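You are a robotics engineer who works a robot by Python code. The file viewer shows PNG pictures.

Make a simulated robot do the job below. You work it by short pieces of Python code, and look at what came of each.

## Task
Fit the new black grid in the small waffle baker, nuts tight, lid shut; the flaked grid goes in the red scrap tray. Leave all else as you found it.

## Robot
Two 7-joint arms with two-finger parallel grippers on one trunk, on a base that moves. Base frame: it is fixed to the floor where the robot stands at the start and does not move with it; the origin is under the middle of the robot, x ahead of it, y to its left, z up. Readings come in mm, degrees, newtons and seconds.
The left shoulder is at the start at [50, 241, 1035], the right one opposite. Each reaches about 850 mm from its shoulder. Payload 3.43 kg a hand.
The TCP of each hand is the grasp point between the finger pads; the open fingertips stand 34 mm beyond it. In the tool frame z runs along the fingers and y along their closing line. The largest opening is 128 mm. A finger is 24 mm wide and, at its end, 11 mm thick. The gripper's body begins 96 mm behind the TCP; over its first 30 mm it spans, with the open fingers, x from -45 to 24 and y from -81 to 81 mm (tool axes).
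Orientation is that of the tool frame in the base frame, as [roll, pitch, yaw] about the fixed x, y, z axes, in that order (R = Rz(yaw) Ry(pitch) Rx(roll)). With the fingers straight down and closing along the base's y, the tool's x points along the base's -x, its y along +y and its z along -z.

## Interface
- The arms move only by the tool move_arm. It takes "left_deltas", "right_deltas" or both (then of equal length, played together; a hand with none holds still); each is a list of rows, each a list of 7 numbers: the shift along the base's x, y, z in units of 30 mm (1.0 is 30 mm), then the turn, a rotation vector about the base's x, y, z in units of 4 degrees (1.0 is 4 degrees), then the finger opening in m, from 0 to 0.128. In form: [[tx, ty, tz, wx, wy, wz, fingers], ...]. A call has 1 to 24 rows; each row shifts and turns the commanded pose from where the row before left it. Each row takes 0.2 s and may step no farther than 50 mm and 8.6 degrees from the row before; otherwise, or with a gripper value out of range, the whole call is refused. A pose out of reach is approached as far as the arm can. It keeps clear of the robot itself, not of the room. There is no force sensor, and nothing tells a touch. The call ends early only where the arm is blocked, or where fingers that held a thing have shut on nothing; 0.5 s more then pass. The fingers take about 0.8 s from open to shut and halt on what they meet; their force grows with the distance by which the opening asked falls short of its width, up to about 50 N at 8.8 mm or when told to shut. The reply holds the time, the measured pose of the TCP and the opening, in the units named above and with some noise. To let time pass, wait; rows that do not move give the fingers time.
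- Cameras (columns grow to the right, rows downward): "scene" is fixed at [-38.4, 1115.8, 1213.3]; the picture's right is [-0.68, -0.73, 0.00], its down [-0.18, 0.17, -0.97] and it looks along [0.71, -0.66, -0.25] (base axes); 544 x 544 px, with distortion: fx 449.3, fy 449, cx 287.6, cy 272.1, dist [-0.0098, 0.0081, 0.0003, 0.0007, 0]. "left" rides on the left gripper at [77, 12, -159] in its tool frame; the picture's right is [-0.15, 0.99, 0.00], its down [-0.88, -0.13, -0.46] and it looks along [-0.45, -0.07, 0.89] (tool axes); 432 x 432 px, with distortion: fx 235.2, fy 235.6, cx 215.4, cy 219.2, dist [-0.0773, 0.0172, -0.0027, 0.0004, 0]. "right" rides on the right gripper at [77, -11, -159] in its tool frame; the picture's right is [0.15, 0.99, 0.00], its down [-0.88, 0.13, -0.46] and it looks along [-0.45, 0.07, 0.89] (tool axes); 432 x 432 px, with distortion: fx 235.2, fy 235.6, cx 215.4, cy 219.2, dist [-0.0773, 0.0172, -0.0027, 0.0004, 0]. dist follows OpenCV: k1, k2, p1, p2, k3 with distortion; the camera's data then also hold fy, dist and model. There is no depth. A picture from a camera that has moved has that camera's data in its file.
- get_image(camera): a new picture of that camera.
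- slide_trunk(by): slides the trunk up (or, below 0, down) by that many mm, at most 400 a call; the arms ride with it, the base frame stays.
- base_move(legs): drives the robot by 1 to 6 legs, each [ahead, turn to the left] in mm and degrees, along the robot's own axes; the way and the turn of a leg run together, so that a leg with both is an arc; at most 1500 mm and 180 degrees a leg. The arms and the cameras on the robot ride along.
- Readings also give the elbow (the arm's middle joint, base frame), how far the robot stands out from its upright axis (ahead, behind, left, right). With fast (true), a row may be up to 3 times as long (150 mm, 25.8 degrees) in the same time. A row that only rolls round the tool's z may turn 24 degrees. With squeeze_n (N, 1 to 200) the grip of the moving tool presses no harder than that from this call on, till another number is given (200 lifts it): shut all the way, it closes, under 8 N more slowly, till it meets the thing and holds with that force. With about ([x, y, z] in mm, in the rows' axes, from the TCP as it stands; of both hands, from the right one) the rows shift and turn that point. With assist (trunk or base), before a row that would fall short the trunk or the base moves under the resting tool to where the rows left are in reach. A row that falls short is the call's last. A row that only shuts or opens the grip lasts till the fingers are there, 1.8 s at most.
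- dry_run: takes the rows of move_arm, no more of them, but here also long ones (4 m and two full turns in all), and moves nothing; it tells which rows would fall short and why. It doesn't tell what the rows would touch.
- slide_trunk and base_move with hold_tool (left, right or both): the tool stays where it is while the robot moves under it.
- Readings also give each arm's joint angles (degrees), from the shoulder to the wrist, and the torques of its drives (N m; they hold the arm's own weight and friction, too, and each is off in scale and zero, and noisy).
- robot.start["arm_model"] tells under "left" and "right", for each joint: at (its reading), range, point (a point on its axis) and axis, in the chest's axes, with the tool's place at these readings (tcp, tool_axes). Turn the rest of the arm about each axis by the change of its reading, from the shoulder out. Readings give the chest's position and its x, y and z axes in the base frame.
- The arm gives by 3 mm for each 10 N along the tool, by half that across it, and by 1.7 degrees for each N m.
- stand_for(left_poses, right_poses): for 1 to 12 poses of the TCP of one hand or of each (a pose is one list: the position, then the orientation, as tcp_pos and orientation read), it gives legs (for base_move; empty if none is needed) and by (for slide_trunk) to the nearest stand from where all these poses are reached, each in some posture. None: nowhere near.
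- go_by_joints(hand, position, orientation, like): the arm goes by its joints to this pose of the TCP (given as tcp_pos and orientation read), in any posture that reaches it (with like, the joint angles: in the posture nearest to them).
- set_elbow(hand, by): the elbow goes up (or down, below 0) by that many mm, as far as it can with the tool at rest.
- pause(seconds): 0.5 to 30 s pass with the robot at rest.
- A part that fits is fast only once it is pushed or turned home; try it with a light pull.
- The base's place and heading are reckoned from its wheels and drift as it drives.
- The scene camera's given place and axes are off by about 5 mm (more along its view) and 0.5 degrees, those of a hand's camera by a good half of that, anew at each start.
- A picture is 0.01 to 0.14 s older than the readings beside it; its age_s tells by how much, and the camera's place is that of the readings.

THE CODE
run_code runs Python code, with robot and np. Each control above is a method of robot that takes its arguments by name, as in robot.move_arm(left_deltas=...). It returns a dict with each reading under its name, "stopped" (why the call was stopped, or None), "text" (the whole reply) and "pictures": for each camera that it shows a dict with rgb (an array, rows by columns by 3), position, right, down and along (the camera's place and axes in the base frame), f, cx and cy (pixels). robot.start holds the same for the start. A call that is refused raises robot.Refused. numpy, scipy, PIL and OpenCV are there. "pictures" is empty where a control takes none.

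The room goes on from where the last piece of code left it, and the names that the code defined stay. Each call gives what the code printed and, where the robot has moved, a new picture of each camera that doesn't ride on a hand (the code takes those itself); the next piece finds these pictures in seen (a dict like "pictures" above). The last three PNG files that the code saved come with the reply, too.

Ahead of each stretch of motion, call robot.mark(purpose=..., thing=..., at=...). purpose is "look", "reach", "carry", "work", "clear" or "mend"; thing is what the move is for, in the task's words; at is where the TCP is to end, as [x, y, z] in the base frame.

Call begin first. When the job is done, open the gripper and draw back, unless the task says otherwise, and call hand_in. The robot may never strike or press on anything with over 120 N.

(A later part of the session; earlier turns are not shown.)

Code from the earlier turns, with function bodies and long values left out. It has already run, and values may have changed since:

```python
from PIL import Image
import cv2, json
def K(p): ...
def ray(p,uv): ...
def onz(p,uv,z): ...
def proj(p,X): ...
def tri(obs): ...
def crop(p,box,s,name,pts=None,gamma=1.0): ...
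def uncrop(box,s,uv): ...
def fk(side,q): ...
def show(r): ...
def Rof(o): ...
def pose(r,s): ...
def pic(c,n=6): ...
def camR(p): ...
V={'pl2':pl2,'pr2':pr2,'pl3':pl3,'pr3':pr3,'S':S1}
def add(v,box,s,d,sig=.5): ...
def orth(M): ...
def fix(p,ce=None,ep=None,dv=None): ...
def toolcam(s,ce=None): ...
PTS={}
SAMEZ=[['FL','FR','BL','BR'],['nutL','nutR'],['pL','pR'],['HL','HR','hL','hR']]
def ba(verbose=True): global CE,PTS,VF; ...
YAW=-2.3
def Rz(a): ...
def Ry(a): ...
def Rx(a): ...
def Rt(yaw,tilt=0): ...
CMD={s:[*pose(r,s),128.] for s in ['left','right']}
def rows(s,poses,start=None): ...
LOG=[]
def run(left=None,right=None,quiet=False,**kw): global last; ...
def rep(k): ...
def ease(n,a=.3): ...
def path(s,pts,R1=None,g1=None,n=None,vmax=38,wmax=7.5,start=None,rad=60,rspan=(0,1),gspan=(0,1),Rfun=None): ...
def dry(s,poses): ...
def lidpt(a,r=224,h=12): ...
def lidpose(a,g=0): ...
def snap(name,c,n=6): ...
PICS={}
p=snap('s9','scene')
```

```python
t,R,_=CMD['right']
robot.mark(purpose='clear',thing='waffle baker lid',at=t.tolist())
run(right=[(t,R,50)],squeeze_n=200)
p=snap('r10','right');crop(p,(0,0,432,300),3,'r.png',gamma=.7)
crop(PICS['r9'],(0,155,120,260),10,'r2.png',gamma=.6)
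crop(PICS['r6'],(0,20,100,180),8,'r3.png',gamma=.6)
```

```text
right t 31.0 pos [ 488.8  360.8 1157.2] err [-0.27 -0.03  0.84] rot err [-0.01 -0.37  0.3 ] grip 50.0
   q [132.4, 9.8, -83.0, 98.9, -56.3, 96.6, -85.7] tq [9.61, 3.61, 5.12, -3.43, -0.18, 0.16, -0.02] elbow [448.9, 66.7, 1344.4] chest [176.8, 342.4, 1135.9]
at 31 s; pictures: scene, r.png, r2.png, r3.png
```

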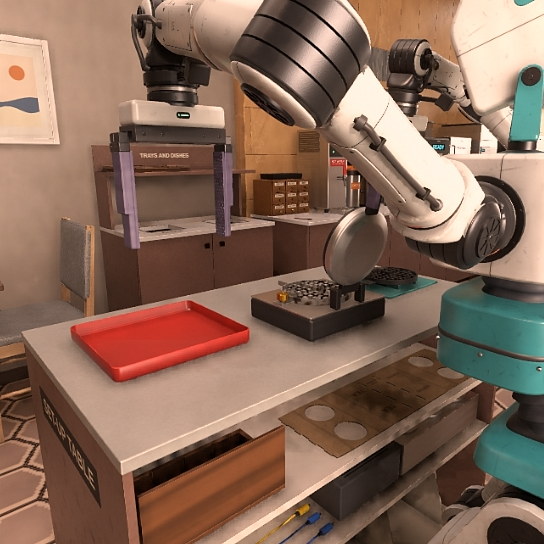

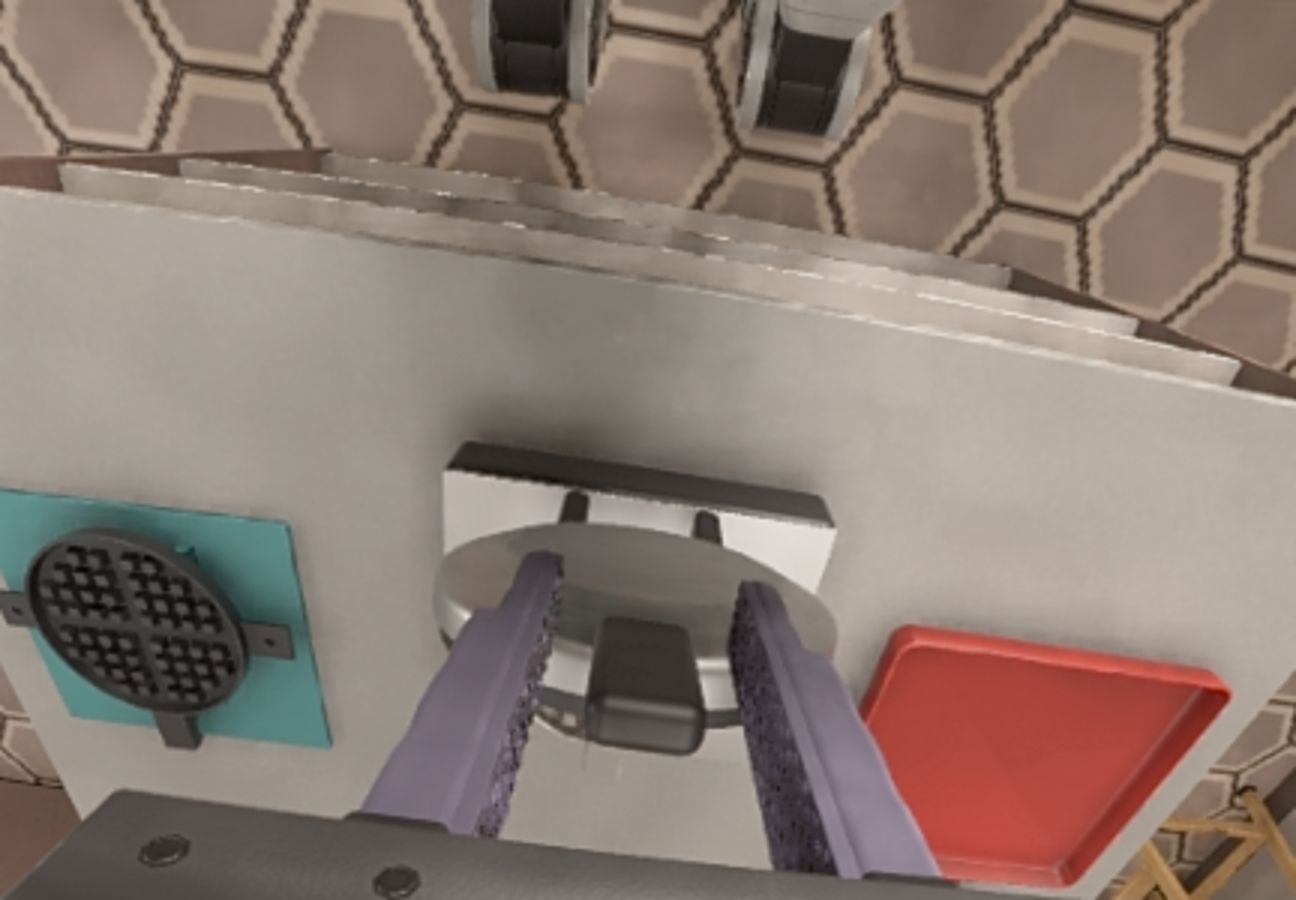

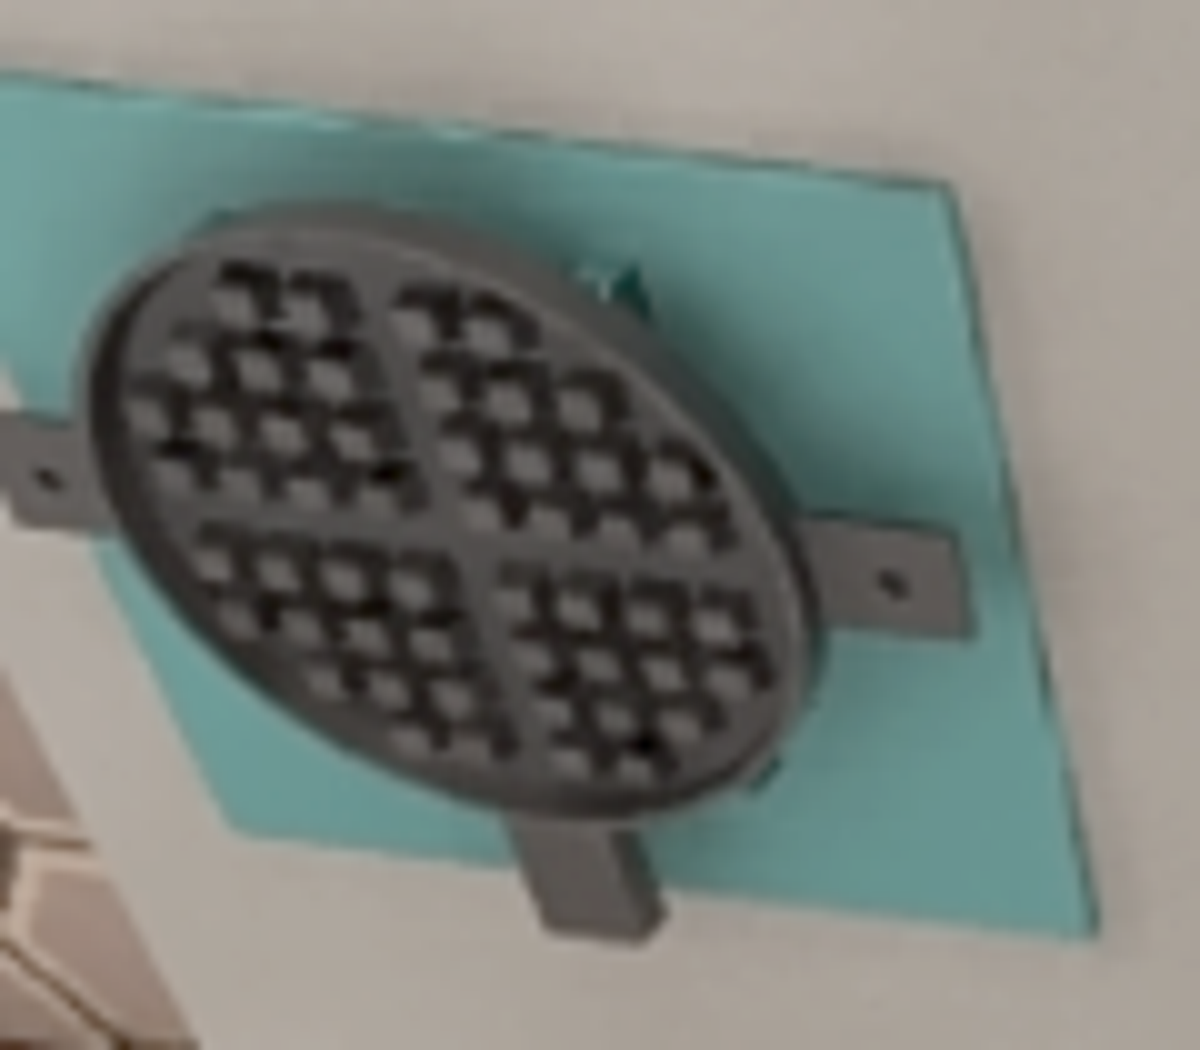

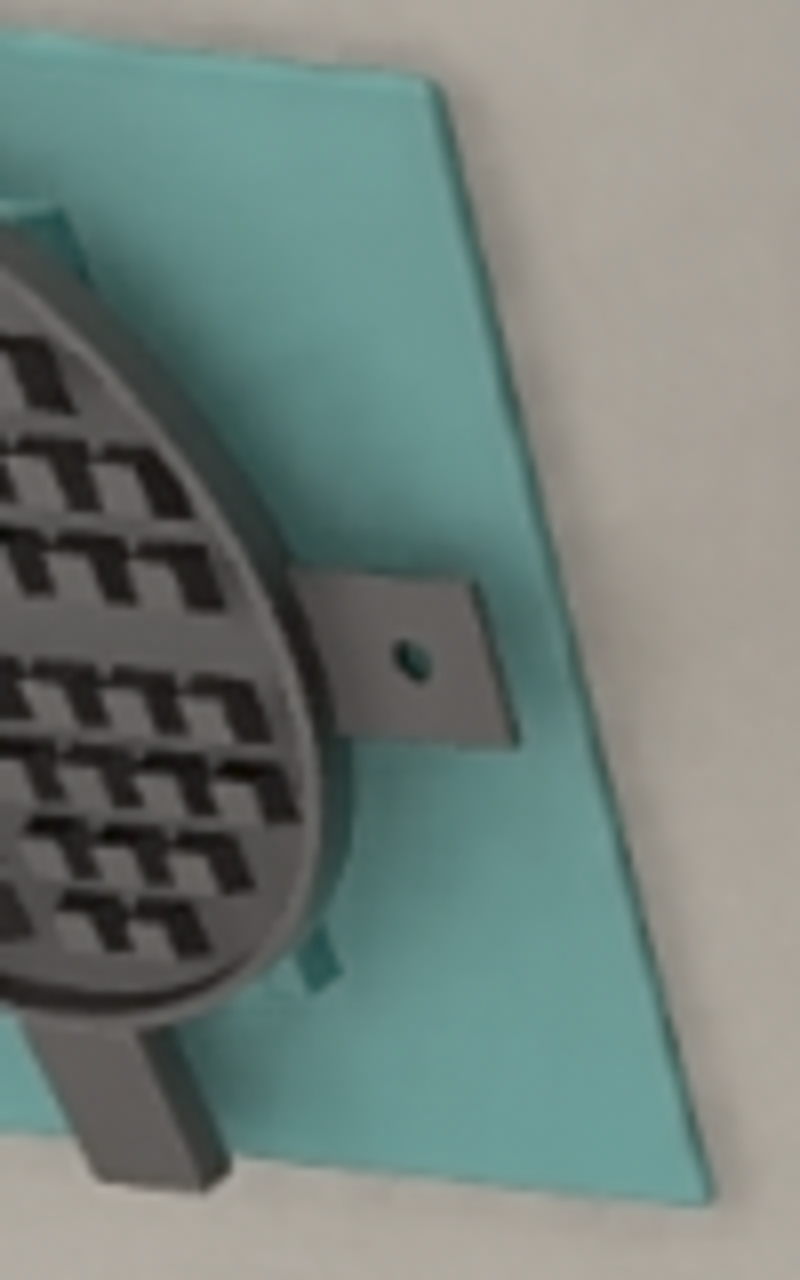

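```python
V['r9']=PICS['r9'];V['r6']=PICS['r6']
add('r9',(0,155),10,dict(gL=(893,585),gR=(47,478),eLn=(953,535),eLf=(972,638),tR=(547,936),tL=(644,941),tLb=(667,920),mN=(946,186),mF=(1097,940)))
add('r9',(0,0),3,dict(FR=(441,467),FL=(833,524)))
add('r6',(0,20),8,dict(gL=(412,660),eLn=(471,579),eLf=(515,748),tR=(98,1183),tL=(208,1192),tLb=(233,1172),mN=(434,80),mF=(712,1207)))
add('r6',(0,0),3,dict(BR=(418,429),BL=(872,494)))
add('pr2',(0,90),6,dict(gL=(32,421),eLn=(81,395),eLf=(76,478),mN=(155,183),mF=(108,727)))
add('S',(340,250),12,dict(tL=(170,205),tLb=(170,240),tR=(235,190)),.7)
SAMEZ+= [['gL','gR','eLn','eLf'],['tL','tR'],['mN','mF']]
ba()
q=VF['r9'];zt=PTS['gL'][2]+13
rim=np.array([onz(q,uncrop((0,155),10,uv),zt) for uv in [(76,390),(120,560),(300,735),(600,820),(760,760),(810,650),(780,540),(600,335),(330,220),(150,265)]])
def circ(P):
    A=np.c_[2*P[:,:2],np.ones(len(P))];s=np.linalg.lstsq(A,(P[:,:2]**2).sum(1),rcond=None)[0];return s[:2],np.sqrt(s[2]+s[:2]@s[:2])
print(circ(rim))
```

```text
{'left': array([-1.22,  1.65,  2.56, -0.36, -0.27, -0.01]), 'right': array([-0.08, -0.71,  0.74,  0.13, -0.28, -0.04]), 'scene': array([ 6.32,  0.48,  0.02,  0.26, -0.38,  0.18])} [-0.28  0.53  0.07] [-0.5   0.4  -0.14] rms 0.4066783291440941
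BL [780.3 472.4 893.4] [1.4 0.9 1.8] [('pr3', 0.4), ('pr2', 0.4), ('S', 0.5), ('r4', 0.3), ('r6', 0.1)]
BR [770.9 225.6 893.4] [1.4 1.  1.9] [('pr3', 0.7), ('pr2', 0.1), ('r4', 0.1), ('r6', 0.1)]
FL [568.6 481.5 893.3] [1.1 0.8 1.8] [('pr3', 0.4), ('pr2', 0.3), ('pl2', 0.1), ('pl3', 0.4), ('S', 0.7), ('r9', 0.4)]
FR [559.5 235.5 893.4] [1.2 1.  1.9] [('pr3', 0.3), ('pr2', 0.2), ('S', 0.4), ('r9', 0.4)]
HL [818.4 362.8 950. ] [1.9 0.6 2.1] [('pr3', 0.5), ('pr2', 0.6), ('S', 0.7), ('r4', 0.5)]
HR [818.6 333.3 950. ] [1.9 0.7 2.1] [('pr3', 0.5), ('S', 0.4), ('r4', 0.2)]
eLf [744.2  96.8 866.9] [2. 2. 3.] [('r9', 0.4), ('r6', 0.2), ('pr2', 0.3)]
eLn [712.3  97.8 866.9] [1.8 1.9 3. ] [('r9', 0.3), ('r6', 0.1), ('pr2', 0.4)]
gL [728.8  80.3 866.9] [1.9 2.1 3. ] [('r9', 0.2), ('r6', 0.2), ('pr2', 0.1)]
gR [ 725.4 -128.3  866.9] [2.8 3.6 3. ] [('r9', 0.0)]
hL [756.6 364.2 950. ] [1.4 0.6 2.1] [('pr3', 0.7), ('S', 0.5), ('r4', 0.3)]
hR [756.4 335.5 950. ] [1.4 0.6 2.1] [('pr3', 0.8), ('S', 0.3), ('r4', 0.3)]
mF [865.3  97.1 843.8] [2.9 2.2 3.2] [('r9', 0.1), ('r6', 0.2), ('pr2', 0.2)]
mN [635.4 102.2 843.8] [1.5 2.  3.2] [('r9', 0.2), ('r6', 0.2), ('pr2', 0.1)]
nutL [681.3 457.  920.3] [1.1 0.8 1.8] [('pr3', 0.4), ('pr2', 0.4), ('pl2', 0.2), ('S', 0.2), ('r4', 0.1)]
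nutR [672.8 249.7 920.3] [1.4 1.1 1.8] [('pr3', 0.4), ('pr2', 0.3)]
pL [566.8 403.7 939.3] [1.1 0.8 2. ] [('pr3', 0.4), ('pr2', 0.4), ('pl3', 0.2), ('S', 0.4)]
pR [564.1 324.7 939.4] [1.1 0.9 2. ] [('pr3', 0.4), ('pr2', 0.3), ('S', 0.2)]
tL [853.9 -12.1 874.6] [3.  3.2 3.4] [('r9', 0.3), ('r6', 0.1), ('S', 0.1)]
tLb [853.6 -11.1 865.6] [3.3 3.5 3.8] [('r9', 0.1), ('r6', 0.1), ('S', 0.2)]
tR [854.7 -40.2 874.7] [3.1 3.4 3.4] [('r9', 0.3), ('r6', 0.2), ('S', 0.2)]
(array([723.5, -20. ]), np.float64(84.50074215325888))
at 31 s; pictures: none, as the robot has not moved
```

```python
NR=PTS['nutR'].copy();NL=PTS['nutL'].copy()
tl0=18-8*108.5/105
P=path('right',[[520,360,1215],[NR[0],NR[1],1170],[NR[0],NR[1],1000]],g1=50,n=12,Rfun=lambda u:Rt(YAW+(-272.3-YAW)*u,tl0*(1-u)),rspan=(.1,1))
tn=np.array([NR[0],NR[1],940])
dry('right',P+[(tn,Rt(-272.3+a),50) for a in range(0,331,30)])
```

```text
right hand would fall short: row 24 (row 24: joint 7 at its end (1 is at the shoulder); short by 0.0 mm and 3.0 degrees; another posture of the arm reaches the last pose; with assist the robot looks for a place from which the rows are in reach)
at 31 s; pictures: scene
```

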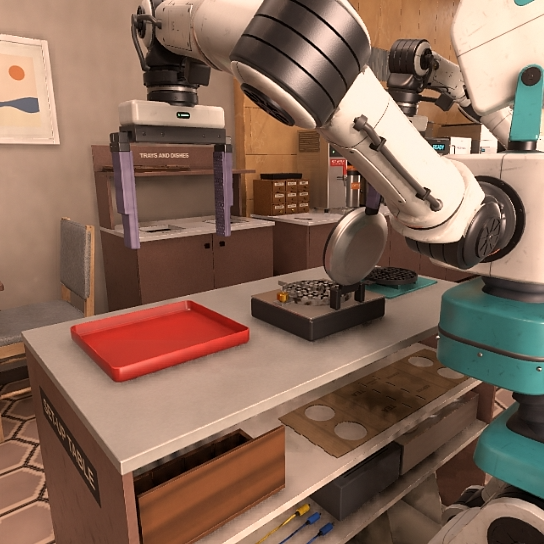

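```python
_ease=ease
def withease(a,f,*args,**kw):
    global ease
    ease=lambda n:_ease(n,a)
    try: return f(*args,**kw)
    finally: ease=_ease
def mx(s,P):
    a=np.array(rows(s,P));return len(P),np.linalg.norm(a[:,:3],axis=1).max()*30,np.linalg.norm(a[:,3:6],axis=1).max()*4
P=withease(.12,path,'right',[[525,359,1205],[NR[0]-15,NR[1]+10,1150],[NR[0],NR[1],1010]],g1=50,n=24,Rfun=lambda u:Rt(YAW+(-158-YAW)*u,tl0*(1-u)),rspan=(.12,1))
print(mx('right',P))
robot.mark(purpose='reach',thing='right nut',at=[NR[0],NR[1],944])
run(right=P)
p=snap('r11','right');crop(fix(p),(0,0,432,300),3,'r.png',pts=[PTS[k] for k in ['FL','BL','FR','BR','nutR','nutL','gL','mN','mF']],gamma=.8)
p=snap('s11','scene');crop(fix(p),(230,150,420,345),6,'s.png',gamma=.8,pts=[PTS[k] for k in ['FL','BL','FR','nutR']])
```

```text
(24, np.float64(16.436137640708864), np.float64(8.266583234534806))
right t 36.2 pos [ 671.9  249.7 1010. ] err [-0.9  -0.03  0.  ] rot err [0.15 0.17 0.2 ] grip 50.0
   q [126.1, 15.6, -123.6, 82.5, -51.3, 76.3, 28.7] tq [14.12, 1.52, 5.07, -3.97, 0.12, 0.13, -0.06] elbow [476.4, 31.7, 1304.5] chest [176.7, 342.5, 1135.7]
at 36 s; pictures: scene, r.png, s.png
```

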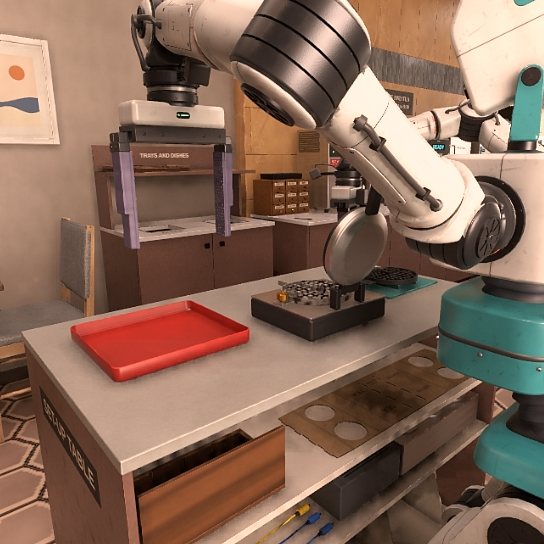

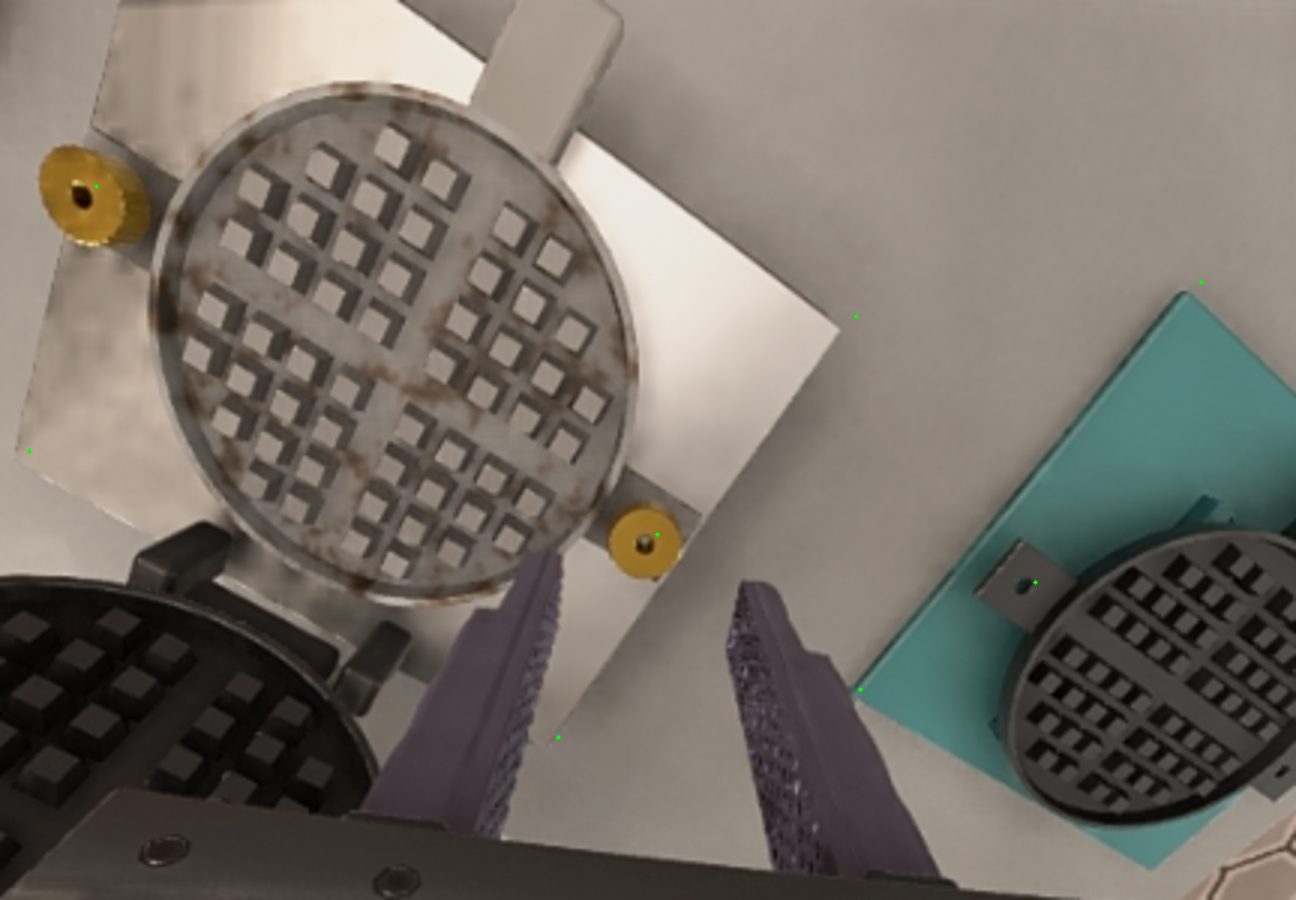

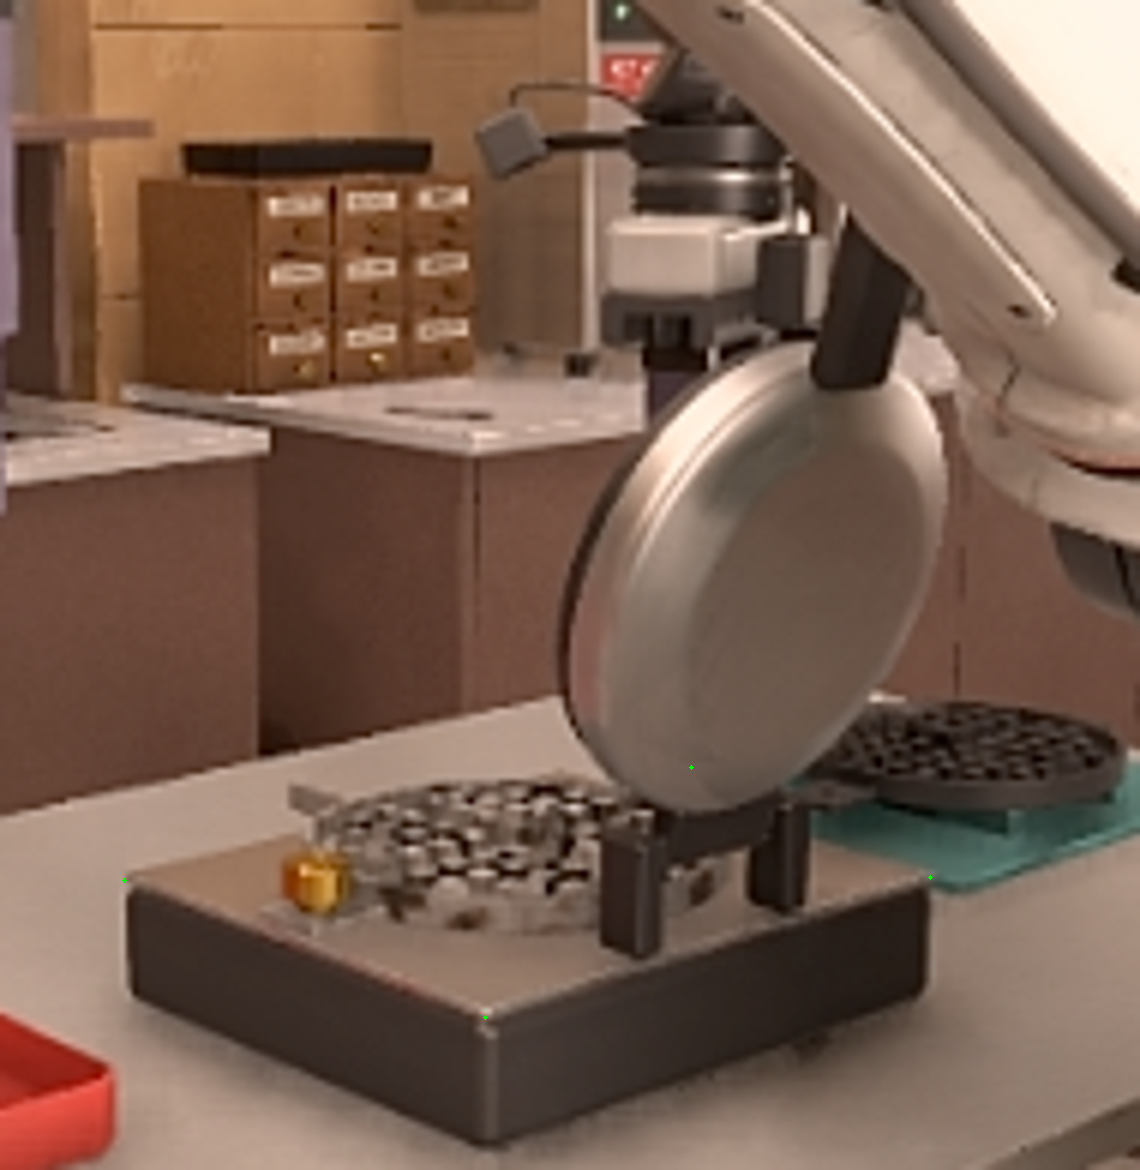

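```python
TIL={}
def tiles(v,d,name='t.png',h=15,s=10,gamma=.7,cols=4):
    p=PICS[v];a=(255*(p['rgb']/255.)**gamma).astype(np.uint8);im=Image.fromarray(a);W=2*h*s
    out=Image.new('RGB',(W*min(cols,len(d)),W*((len(d)+cols-1)//cols)));TIL[v]={}
    for i,(k,uv) in enumerate(d.items()):
        u0,v0=int(round(uv[0]))-h,int(round(uv[1]))-h
        t=np.array(im.crop((u0,v0,u0+2*h,v0+2*h)).resize((W,W),Image.BICUBIC));cv2.putText(t,k,(5,20),0,.7,(255,0,0),2);cv2.rectangle(t,(0,0),(W-1,W-1),(0,0,0),1)
        ox,oy=W*(i%cols),W*(i//cols);out.paste(Image.fromarray(t),(ox,oy));TIL[v][k]=(u0-ox/s,v0-oy/s,s)
    out.save(name)
def addt(v,d,sig=.4):
    V[v]=PICS[v]
    for k,uv in d.items(): u0,v0,s=TIL[v][k];add(v,(u0,v0),s,{k:uv},sig)
tiles('r11',{k:np.array(v)/3 for k,v in dict(nutL=(82,196),nutR=(644,544),FL=(15,457),BR=(840,329),FR=(548,748),gL=(1024,586),gR=(1281,772),mN=(853,695),mF=(1184,291),eLn=(977,594),eLf=(1023,542),oR=(699,511)).items()})
crop(PICS['r11'],(165,130,255,220),12,'r.png',gamma=.8)
crop(PICS['r11'],(0,30,90,120),12,'r2.png',gamma=.8)
```

```text
at 36 s; pictures: t.png, r.png, r2.png
```

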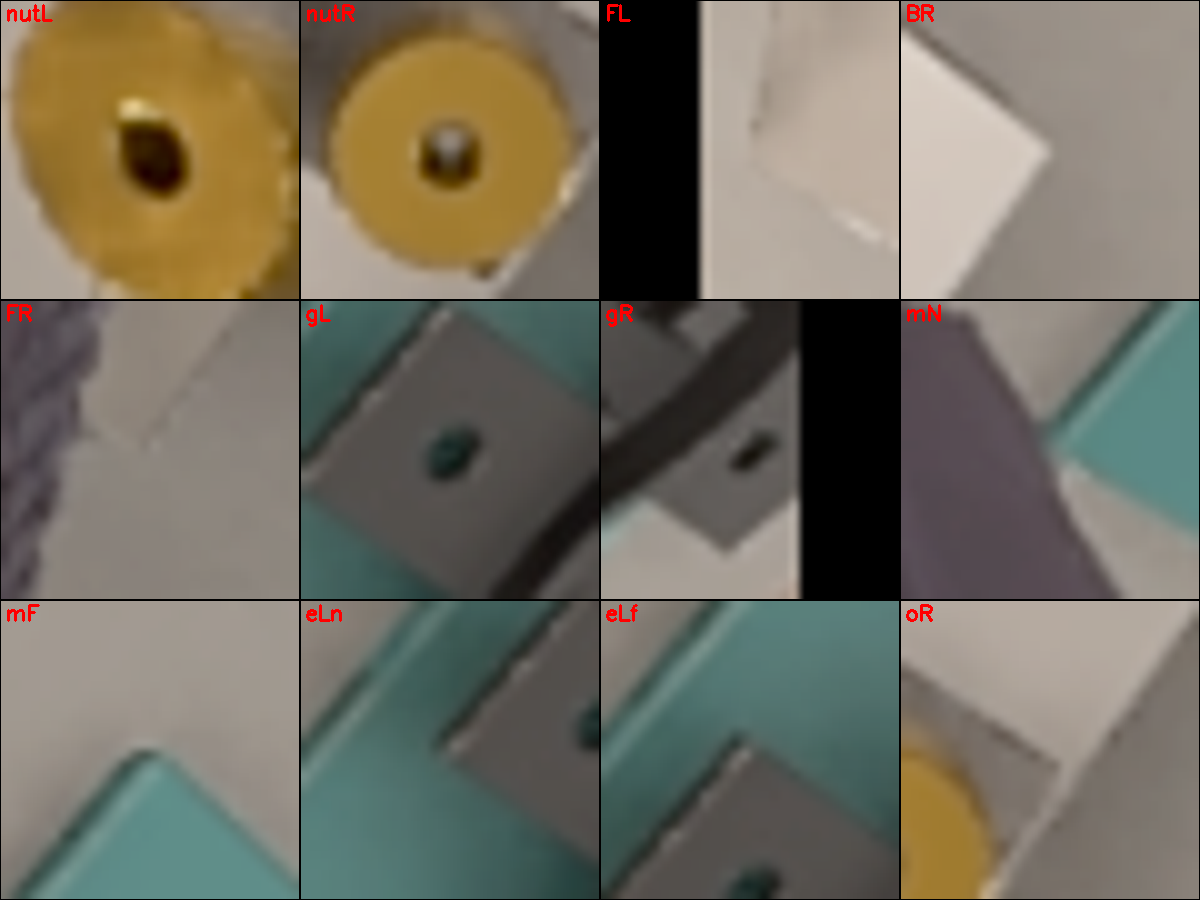

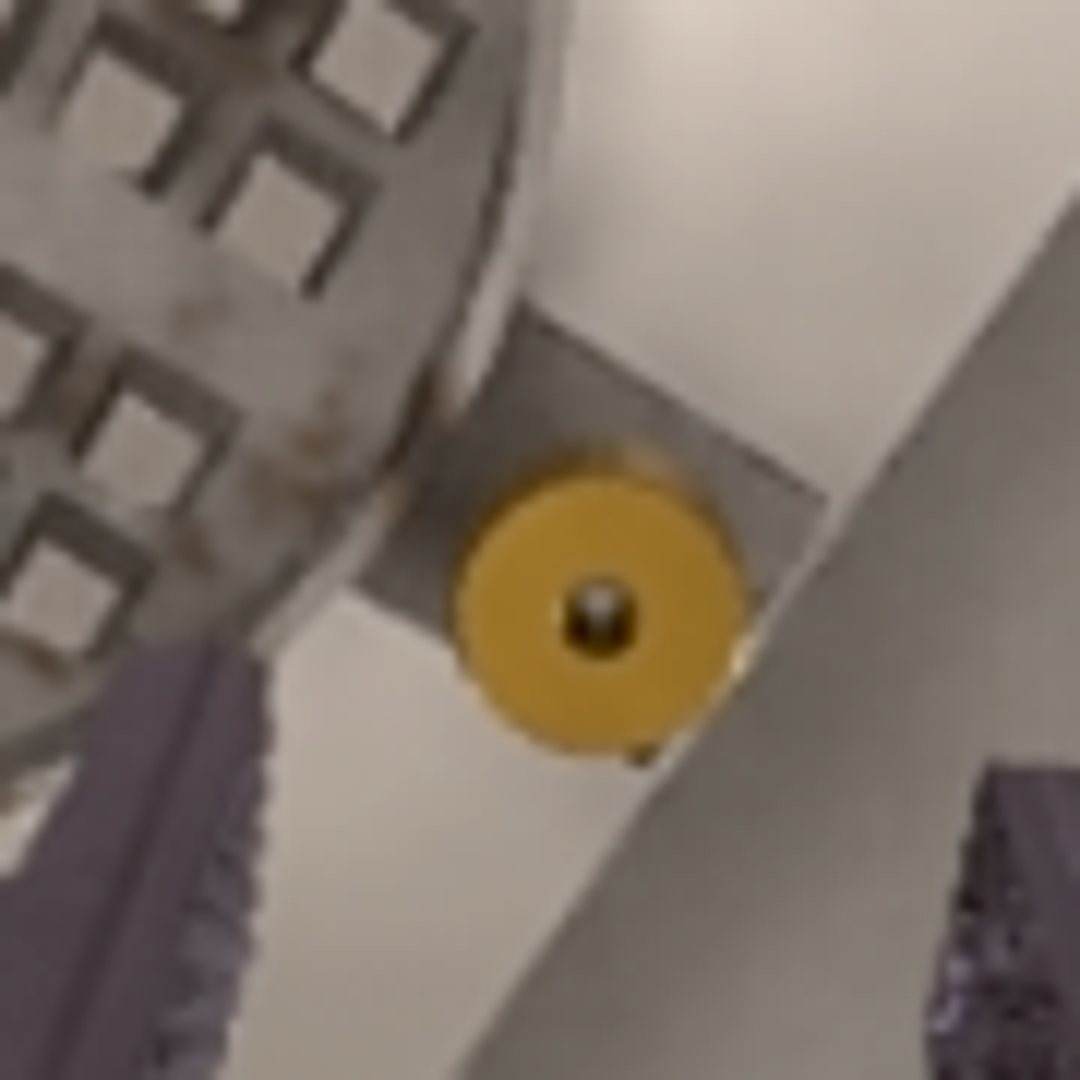

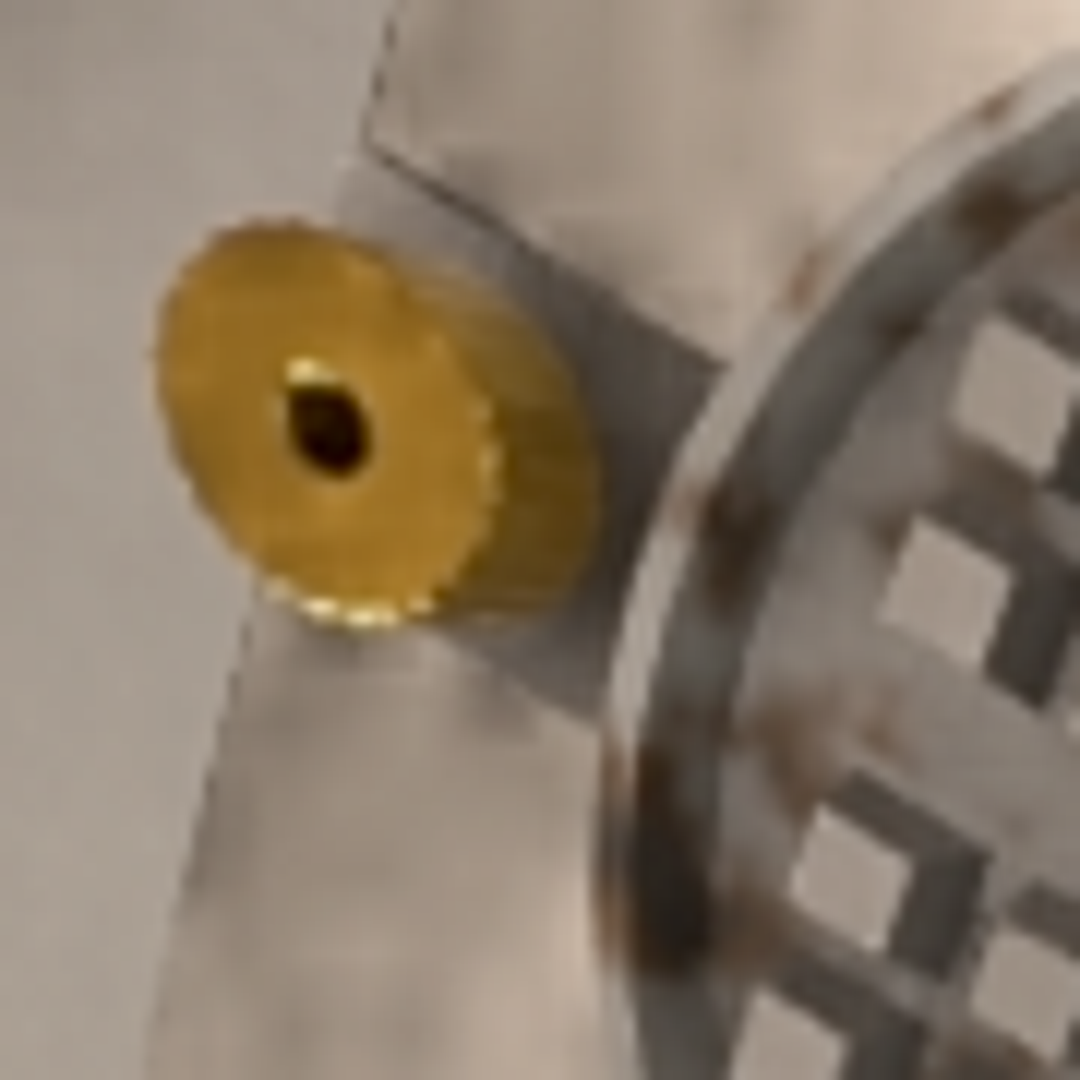

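```python
addt('r11',dict(nutL=(150,153),nutR=(450,152),FL=(750,160),BR=(1053,152),FR=(140,452),gL=(453,453),gR=(752,452),eLn=(443,752),eLf=(748,740)))
addt('r11',dict(mN=(1045,446),mF=(150,745)),.9)
ba()
```

```text
{'left': array([-0.67,  1.87,  0.33, -0.36, -0.41, -0.02]), 'right': array([-0.75, -0.19, -1.73,  0.22, -0.07,  0.15]), 'scene': array([ 6.86, -5.24,  3.79,  0.12, -0.33,  0.31])} [0.2  0.66 0.06] [-0.37  1.09 -0.22] rms 0.5370106069333773
BL [776.9 472.3 898.4] [0.8 0.7 1.2] [('pr3', 0.4), ('pr2', 0.3), ('S', 0.3), ('r4', 0.1), ('r6', 0.1)]
BR [766.3 228.1 898.4] [0.6 0.6 1.2] [('pr3', 0.7), ('pr2', 0.1), ('r4', 0.9), ('r6', 0.6), ('r11', 0.8)]
FL [566.9 482.5 898.3] [0.7 0.6 1.2] [('pr3', 0.4), ('pr2', 0.1), ('pl2', 0.2), ('pl3', 0.6), ('S', 0.8), ('r9', 0.8), ('r11', 0.3)]
FR [556.5 238.  898.5] [0.6 0.6 1.2] [('pr3', 0.2), ('pr2', 0.4), ('S', 0.3), ('r9', 0.2), ('r11', 0.4)]
HL [815.1 363.3 953.6] [1.4 0.6 1.7] [('pr3', 0.4), ('pr2', 0.7), ('S', 0.6), ('r4', 0.5)]
HR [815.1 334.1 953.6] [1.5 0.6 1.7] [('pr3', 0.4), ('S', 0.3), ('r4', 0.2)]
eLf [742.6  97.4 867. ] [0.8 1.1 1.7] [('r9', 0.3), ('r6', 0.1), ('pr2', 0.2), ('r11', 0.1)]
eLn [711.2  98.  867. ] [0.8 1.1 1.7] [('r9', 0.5), ('r6', 0.4), ('pr2', 0.5), ('r11', 0.4)]
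gL [726.8  81.1 867. ] [0.8 1.2 1.7] [('r9', 0.5), ('r6', 0.2), ('pr2', 0.1), ('r11', 0.1)]
gR [ 723. -127.  867.] [1.2 2.1 1.7] [('r9', 0.2), ('r11', 0.1)]
hL [753.8 364.7 953.6] [1.  0.5 1.7] [('pr3', 0.7), ('S', 0.5), ('r4', 0.3)]
hR [753.5 336.3 953.6] [1.  0.6 1.7] [('pr3', 0.8), ('S', 0.3), ('r4', 0.3)]
mF [861.8  99.4 846.1] [1.5 1.5 2.2] [('r9', 0.1), ('r6', 0.2), ('pr2', 0.1), ('r11', 0.3)]
mN [633.  104.2 846.1] [0.8 1.4 2.2] [('r9', 0.2), ('r6', 0.2), ('pr2', 0.1), ('r11', 0.4)]
nutL [679.1 457.6 924.7] [0.6 0.7 1.2] [('pr3', 0.4), ('pr2', 0.3), ('pl2', 0.2), ('S', 0.0), ('r4', 0.8), ('r11', 0.5)]
nutR [670.  251.7 924.7] [0.6 0.6 1.3] [('pr3', 0.4), ('pr2', 0.3), ('r11', 0.1)]
pL [565.  404.5 943.4] [0.8 0.8 1.6] [('pr3', 0.3), ('pr2', 0.4), ('pl3', 0.2), ('S', 0.4)]
pR [562.1 326.  943.4] [0.8 0.8 1.6] [('pr3', 0.4), ('pr2', 0.4), ('S', 0.2)]
tL [850.1  -9.  876.9] [2.4 2.8 3. ] [('r9', 0.4), ('r6', 0.2), ('S', 0.3)]
tLb [849.8  -8.  868. ] [2.8 3.2 3.5] [('r9', 0.1), ('r6', 0.1), ('S', 0.2)]
tR [850.8 -36.9 876.9] [2.5 3.  3. ] [('r9', 0.2), ('r6', 0.0), ('S', 0.2)]
at 36 s; pictures: none, as the robot has not moved
```

```python
NR=PTS['nutR'].copy()
print(np.array([l[1]['left_tcp_pos']+list((np.array(l[1]['left_orientation'])%360)*10) for l in LOG]))
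P=withease(.15,path,'right',[[NR[0],NR[1],972]],g1=46,n=16,Rfun=lambda u:Rt(-158+(-275+158)*u))
print(mx('right',P))
run(right=P)
p=snap('r12','right');crop(fix(p),(0,0,432,300),3,'r.png',pts=[PTS[k] for k in ['FL','BL','FR','BR','nutR','gL','gR','mN','mF','tL','tR']],gamma=.8)
```

```text
[[ 507.9  802.2 1140.3 1798.     0.  1794. ]
 [ 507.7  802.4 1140.3 1798.     0.  1794. ]
 [ 508.5  802.8 1139.8 1799.  3599.  1794. ]
 [ 508.2  803.1 1139.2 1799.     0.  1794. ]
 [ 508.2  803.  1139.3 1799.     0.  1794. ]
 [ 507.9  803.  1139.5 1799.     0.  1794. ]
 [ 508.6  803.1 1139.9 1798.     0.  1794. ]
 [ 508.5  803.2 1139.8 1798.     0.  1794. ]]
(16, np.float64(2.7503889168283044), np.float64(8.43498223554357))
right t 39.6 pos [669.2 252.2 971.3] err [-0.84  0.51 -0.7 ] rot err [ 0.17 -0.32 -0.  ] grip 47.0
   q [126.7, 13.2, -130.4, 85.6, -48.9, 68.0, 145.3] tq [14.61, 0.85, 4.52, -3.93, 0.1, 0.06, 0.07] elbow [478.3, 41.8, 1306.8] chest [176.1, 342.9, 1134.7]
at 40 s; pictures: scene, r.png
```

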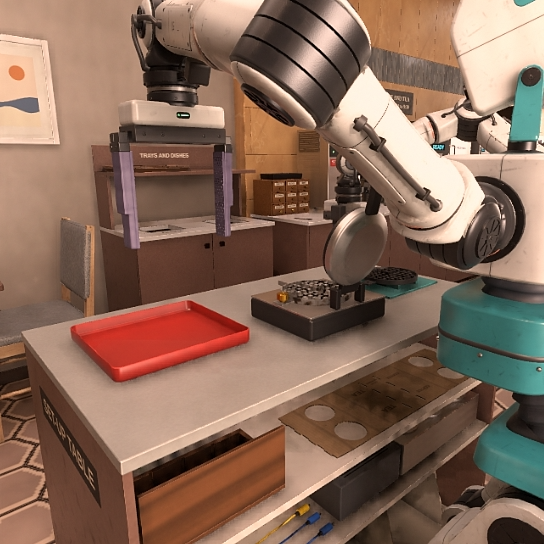

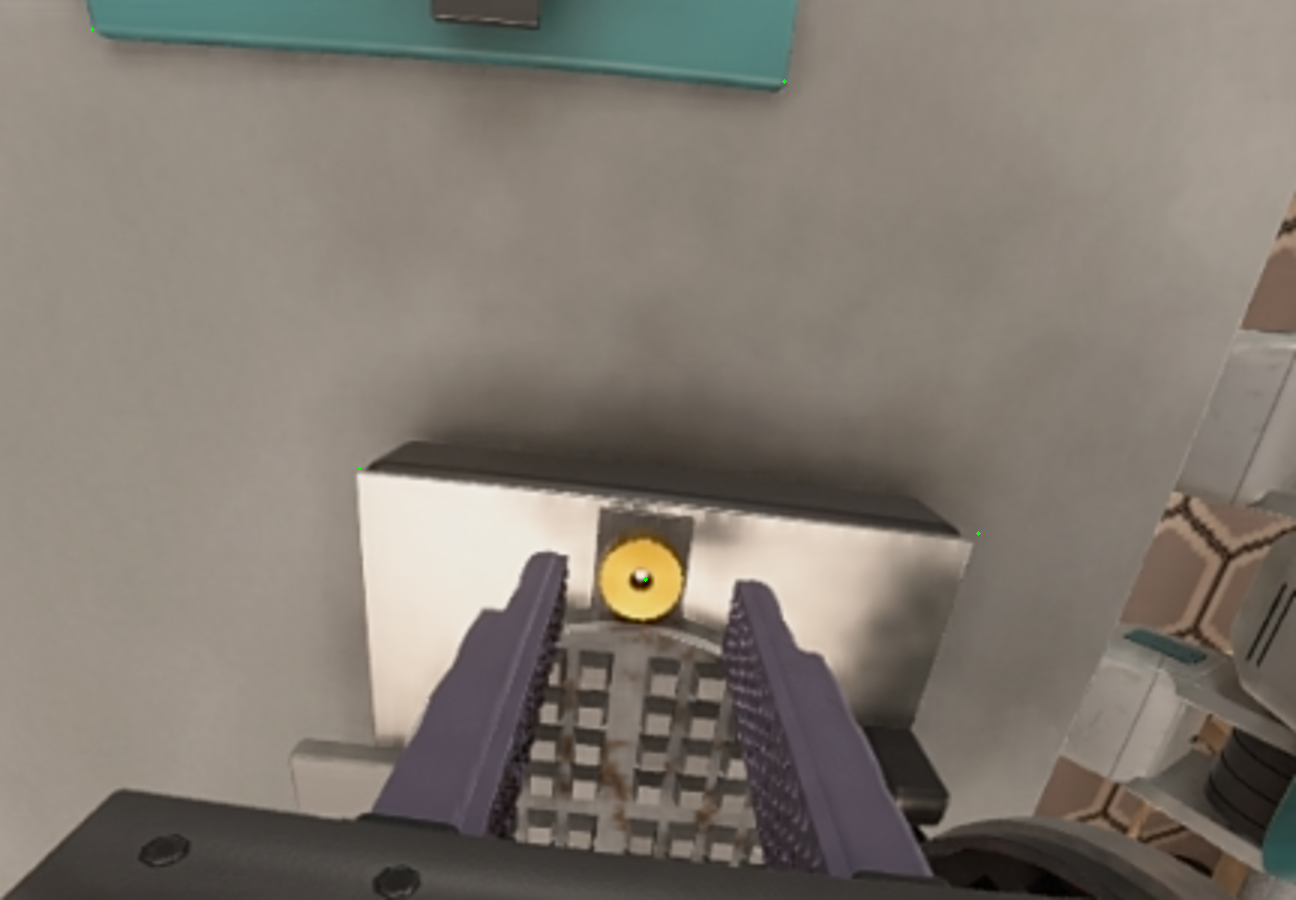

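```python
tiles('r12',{k:np.array(v)/3 for k,v in dict(nutR=(641,579),BR=(358,472),FR=(973,542),eLn=(537,24),eLf=(433,17),oR=(600,510),f1=(565,556),f2=(737,582),f3=(723,645),mN=(783,88),mF=(97,35),oRn=(694,517)).items()})
crop(PICS['r12'],(165,155,265,235),12,'r.png',gamma=.9)
```

```text
at 40 s; pictures: t.png, r.png
```

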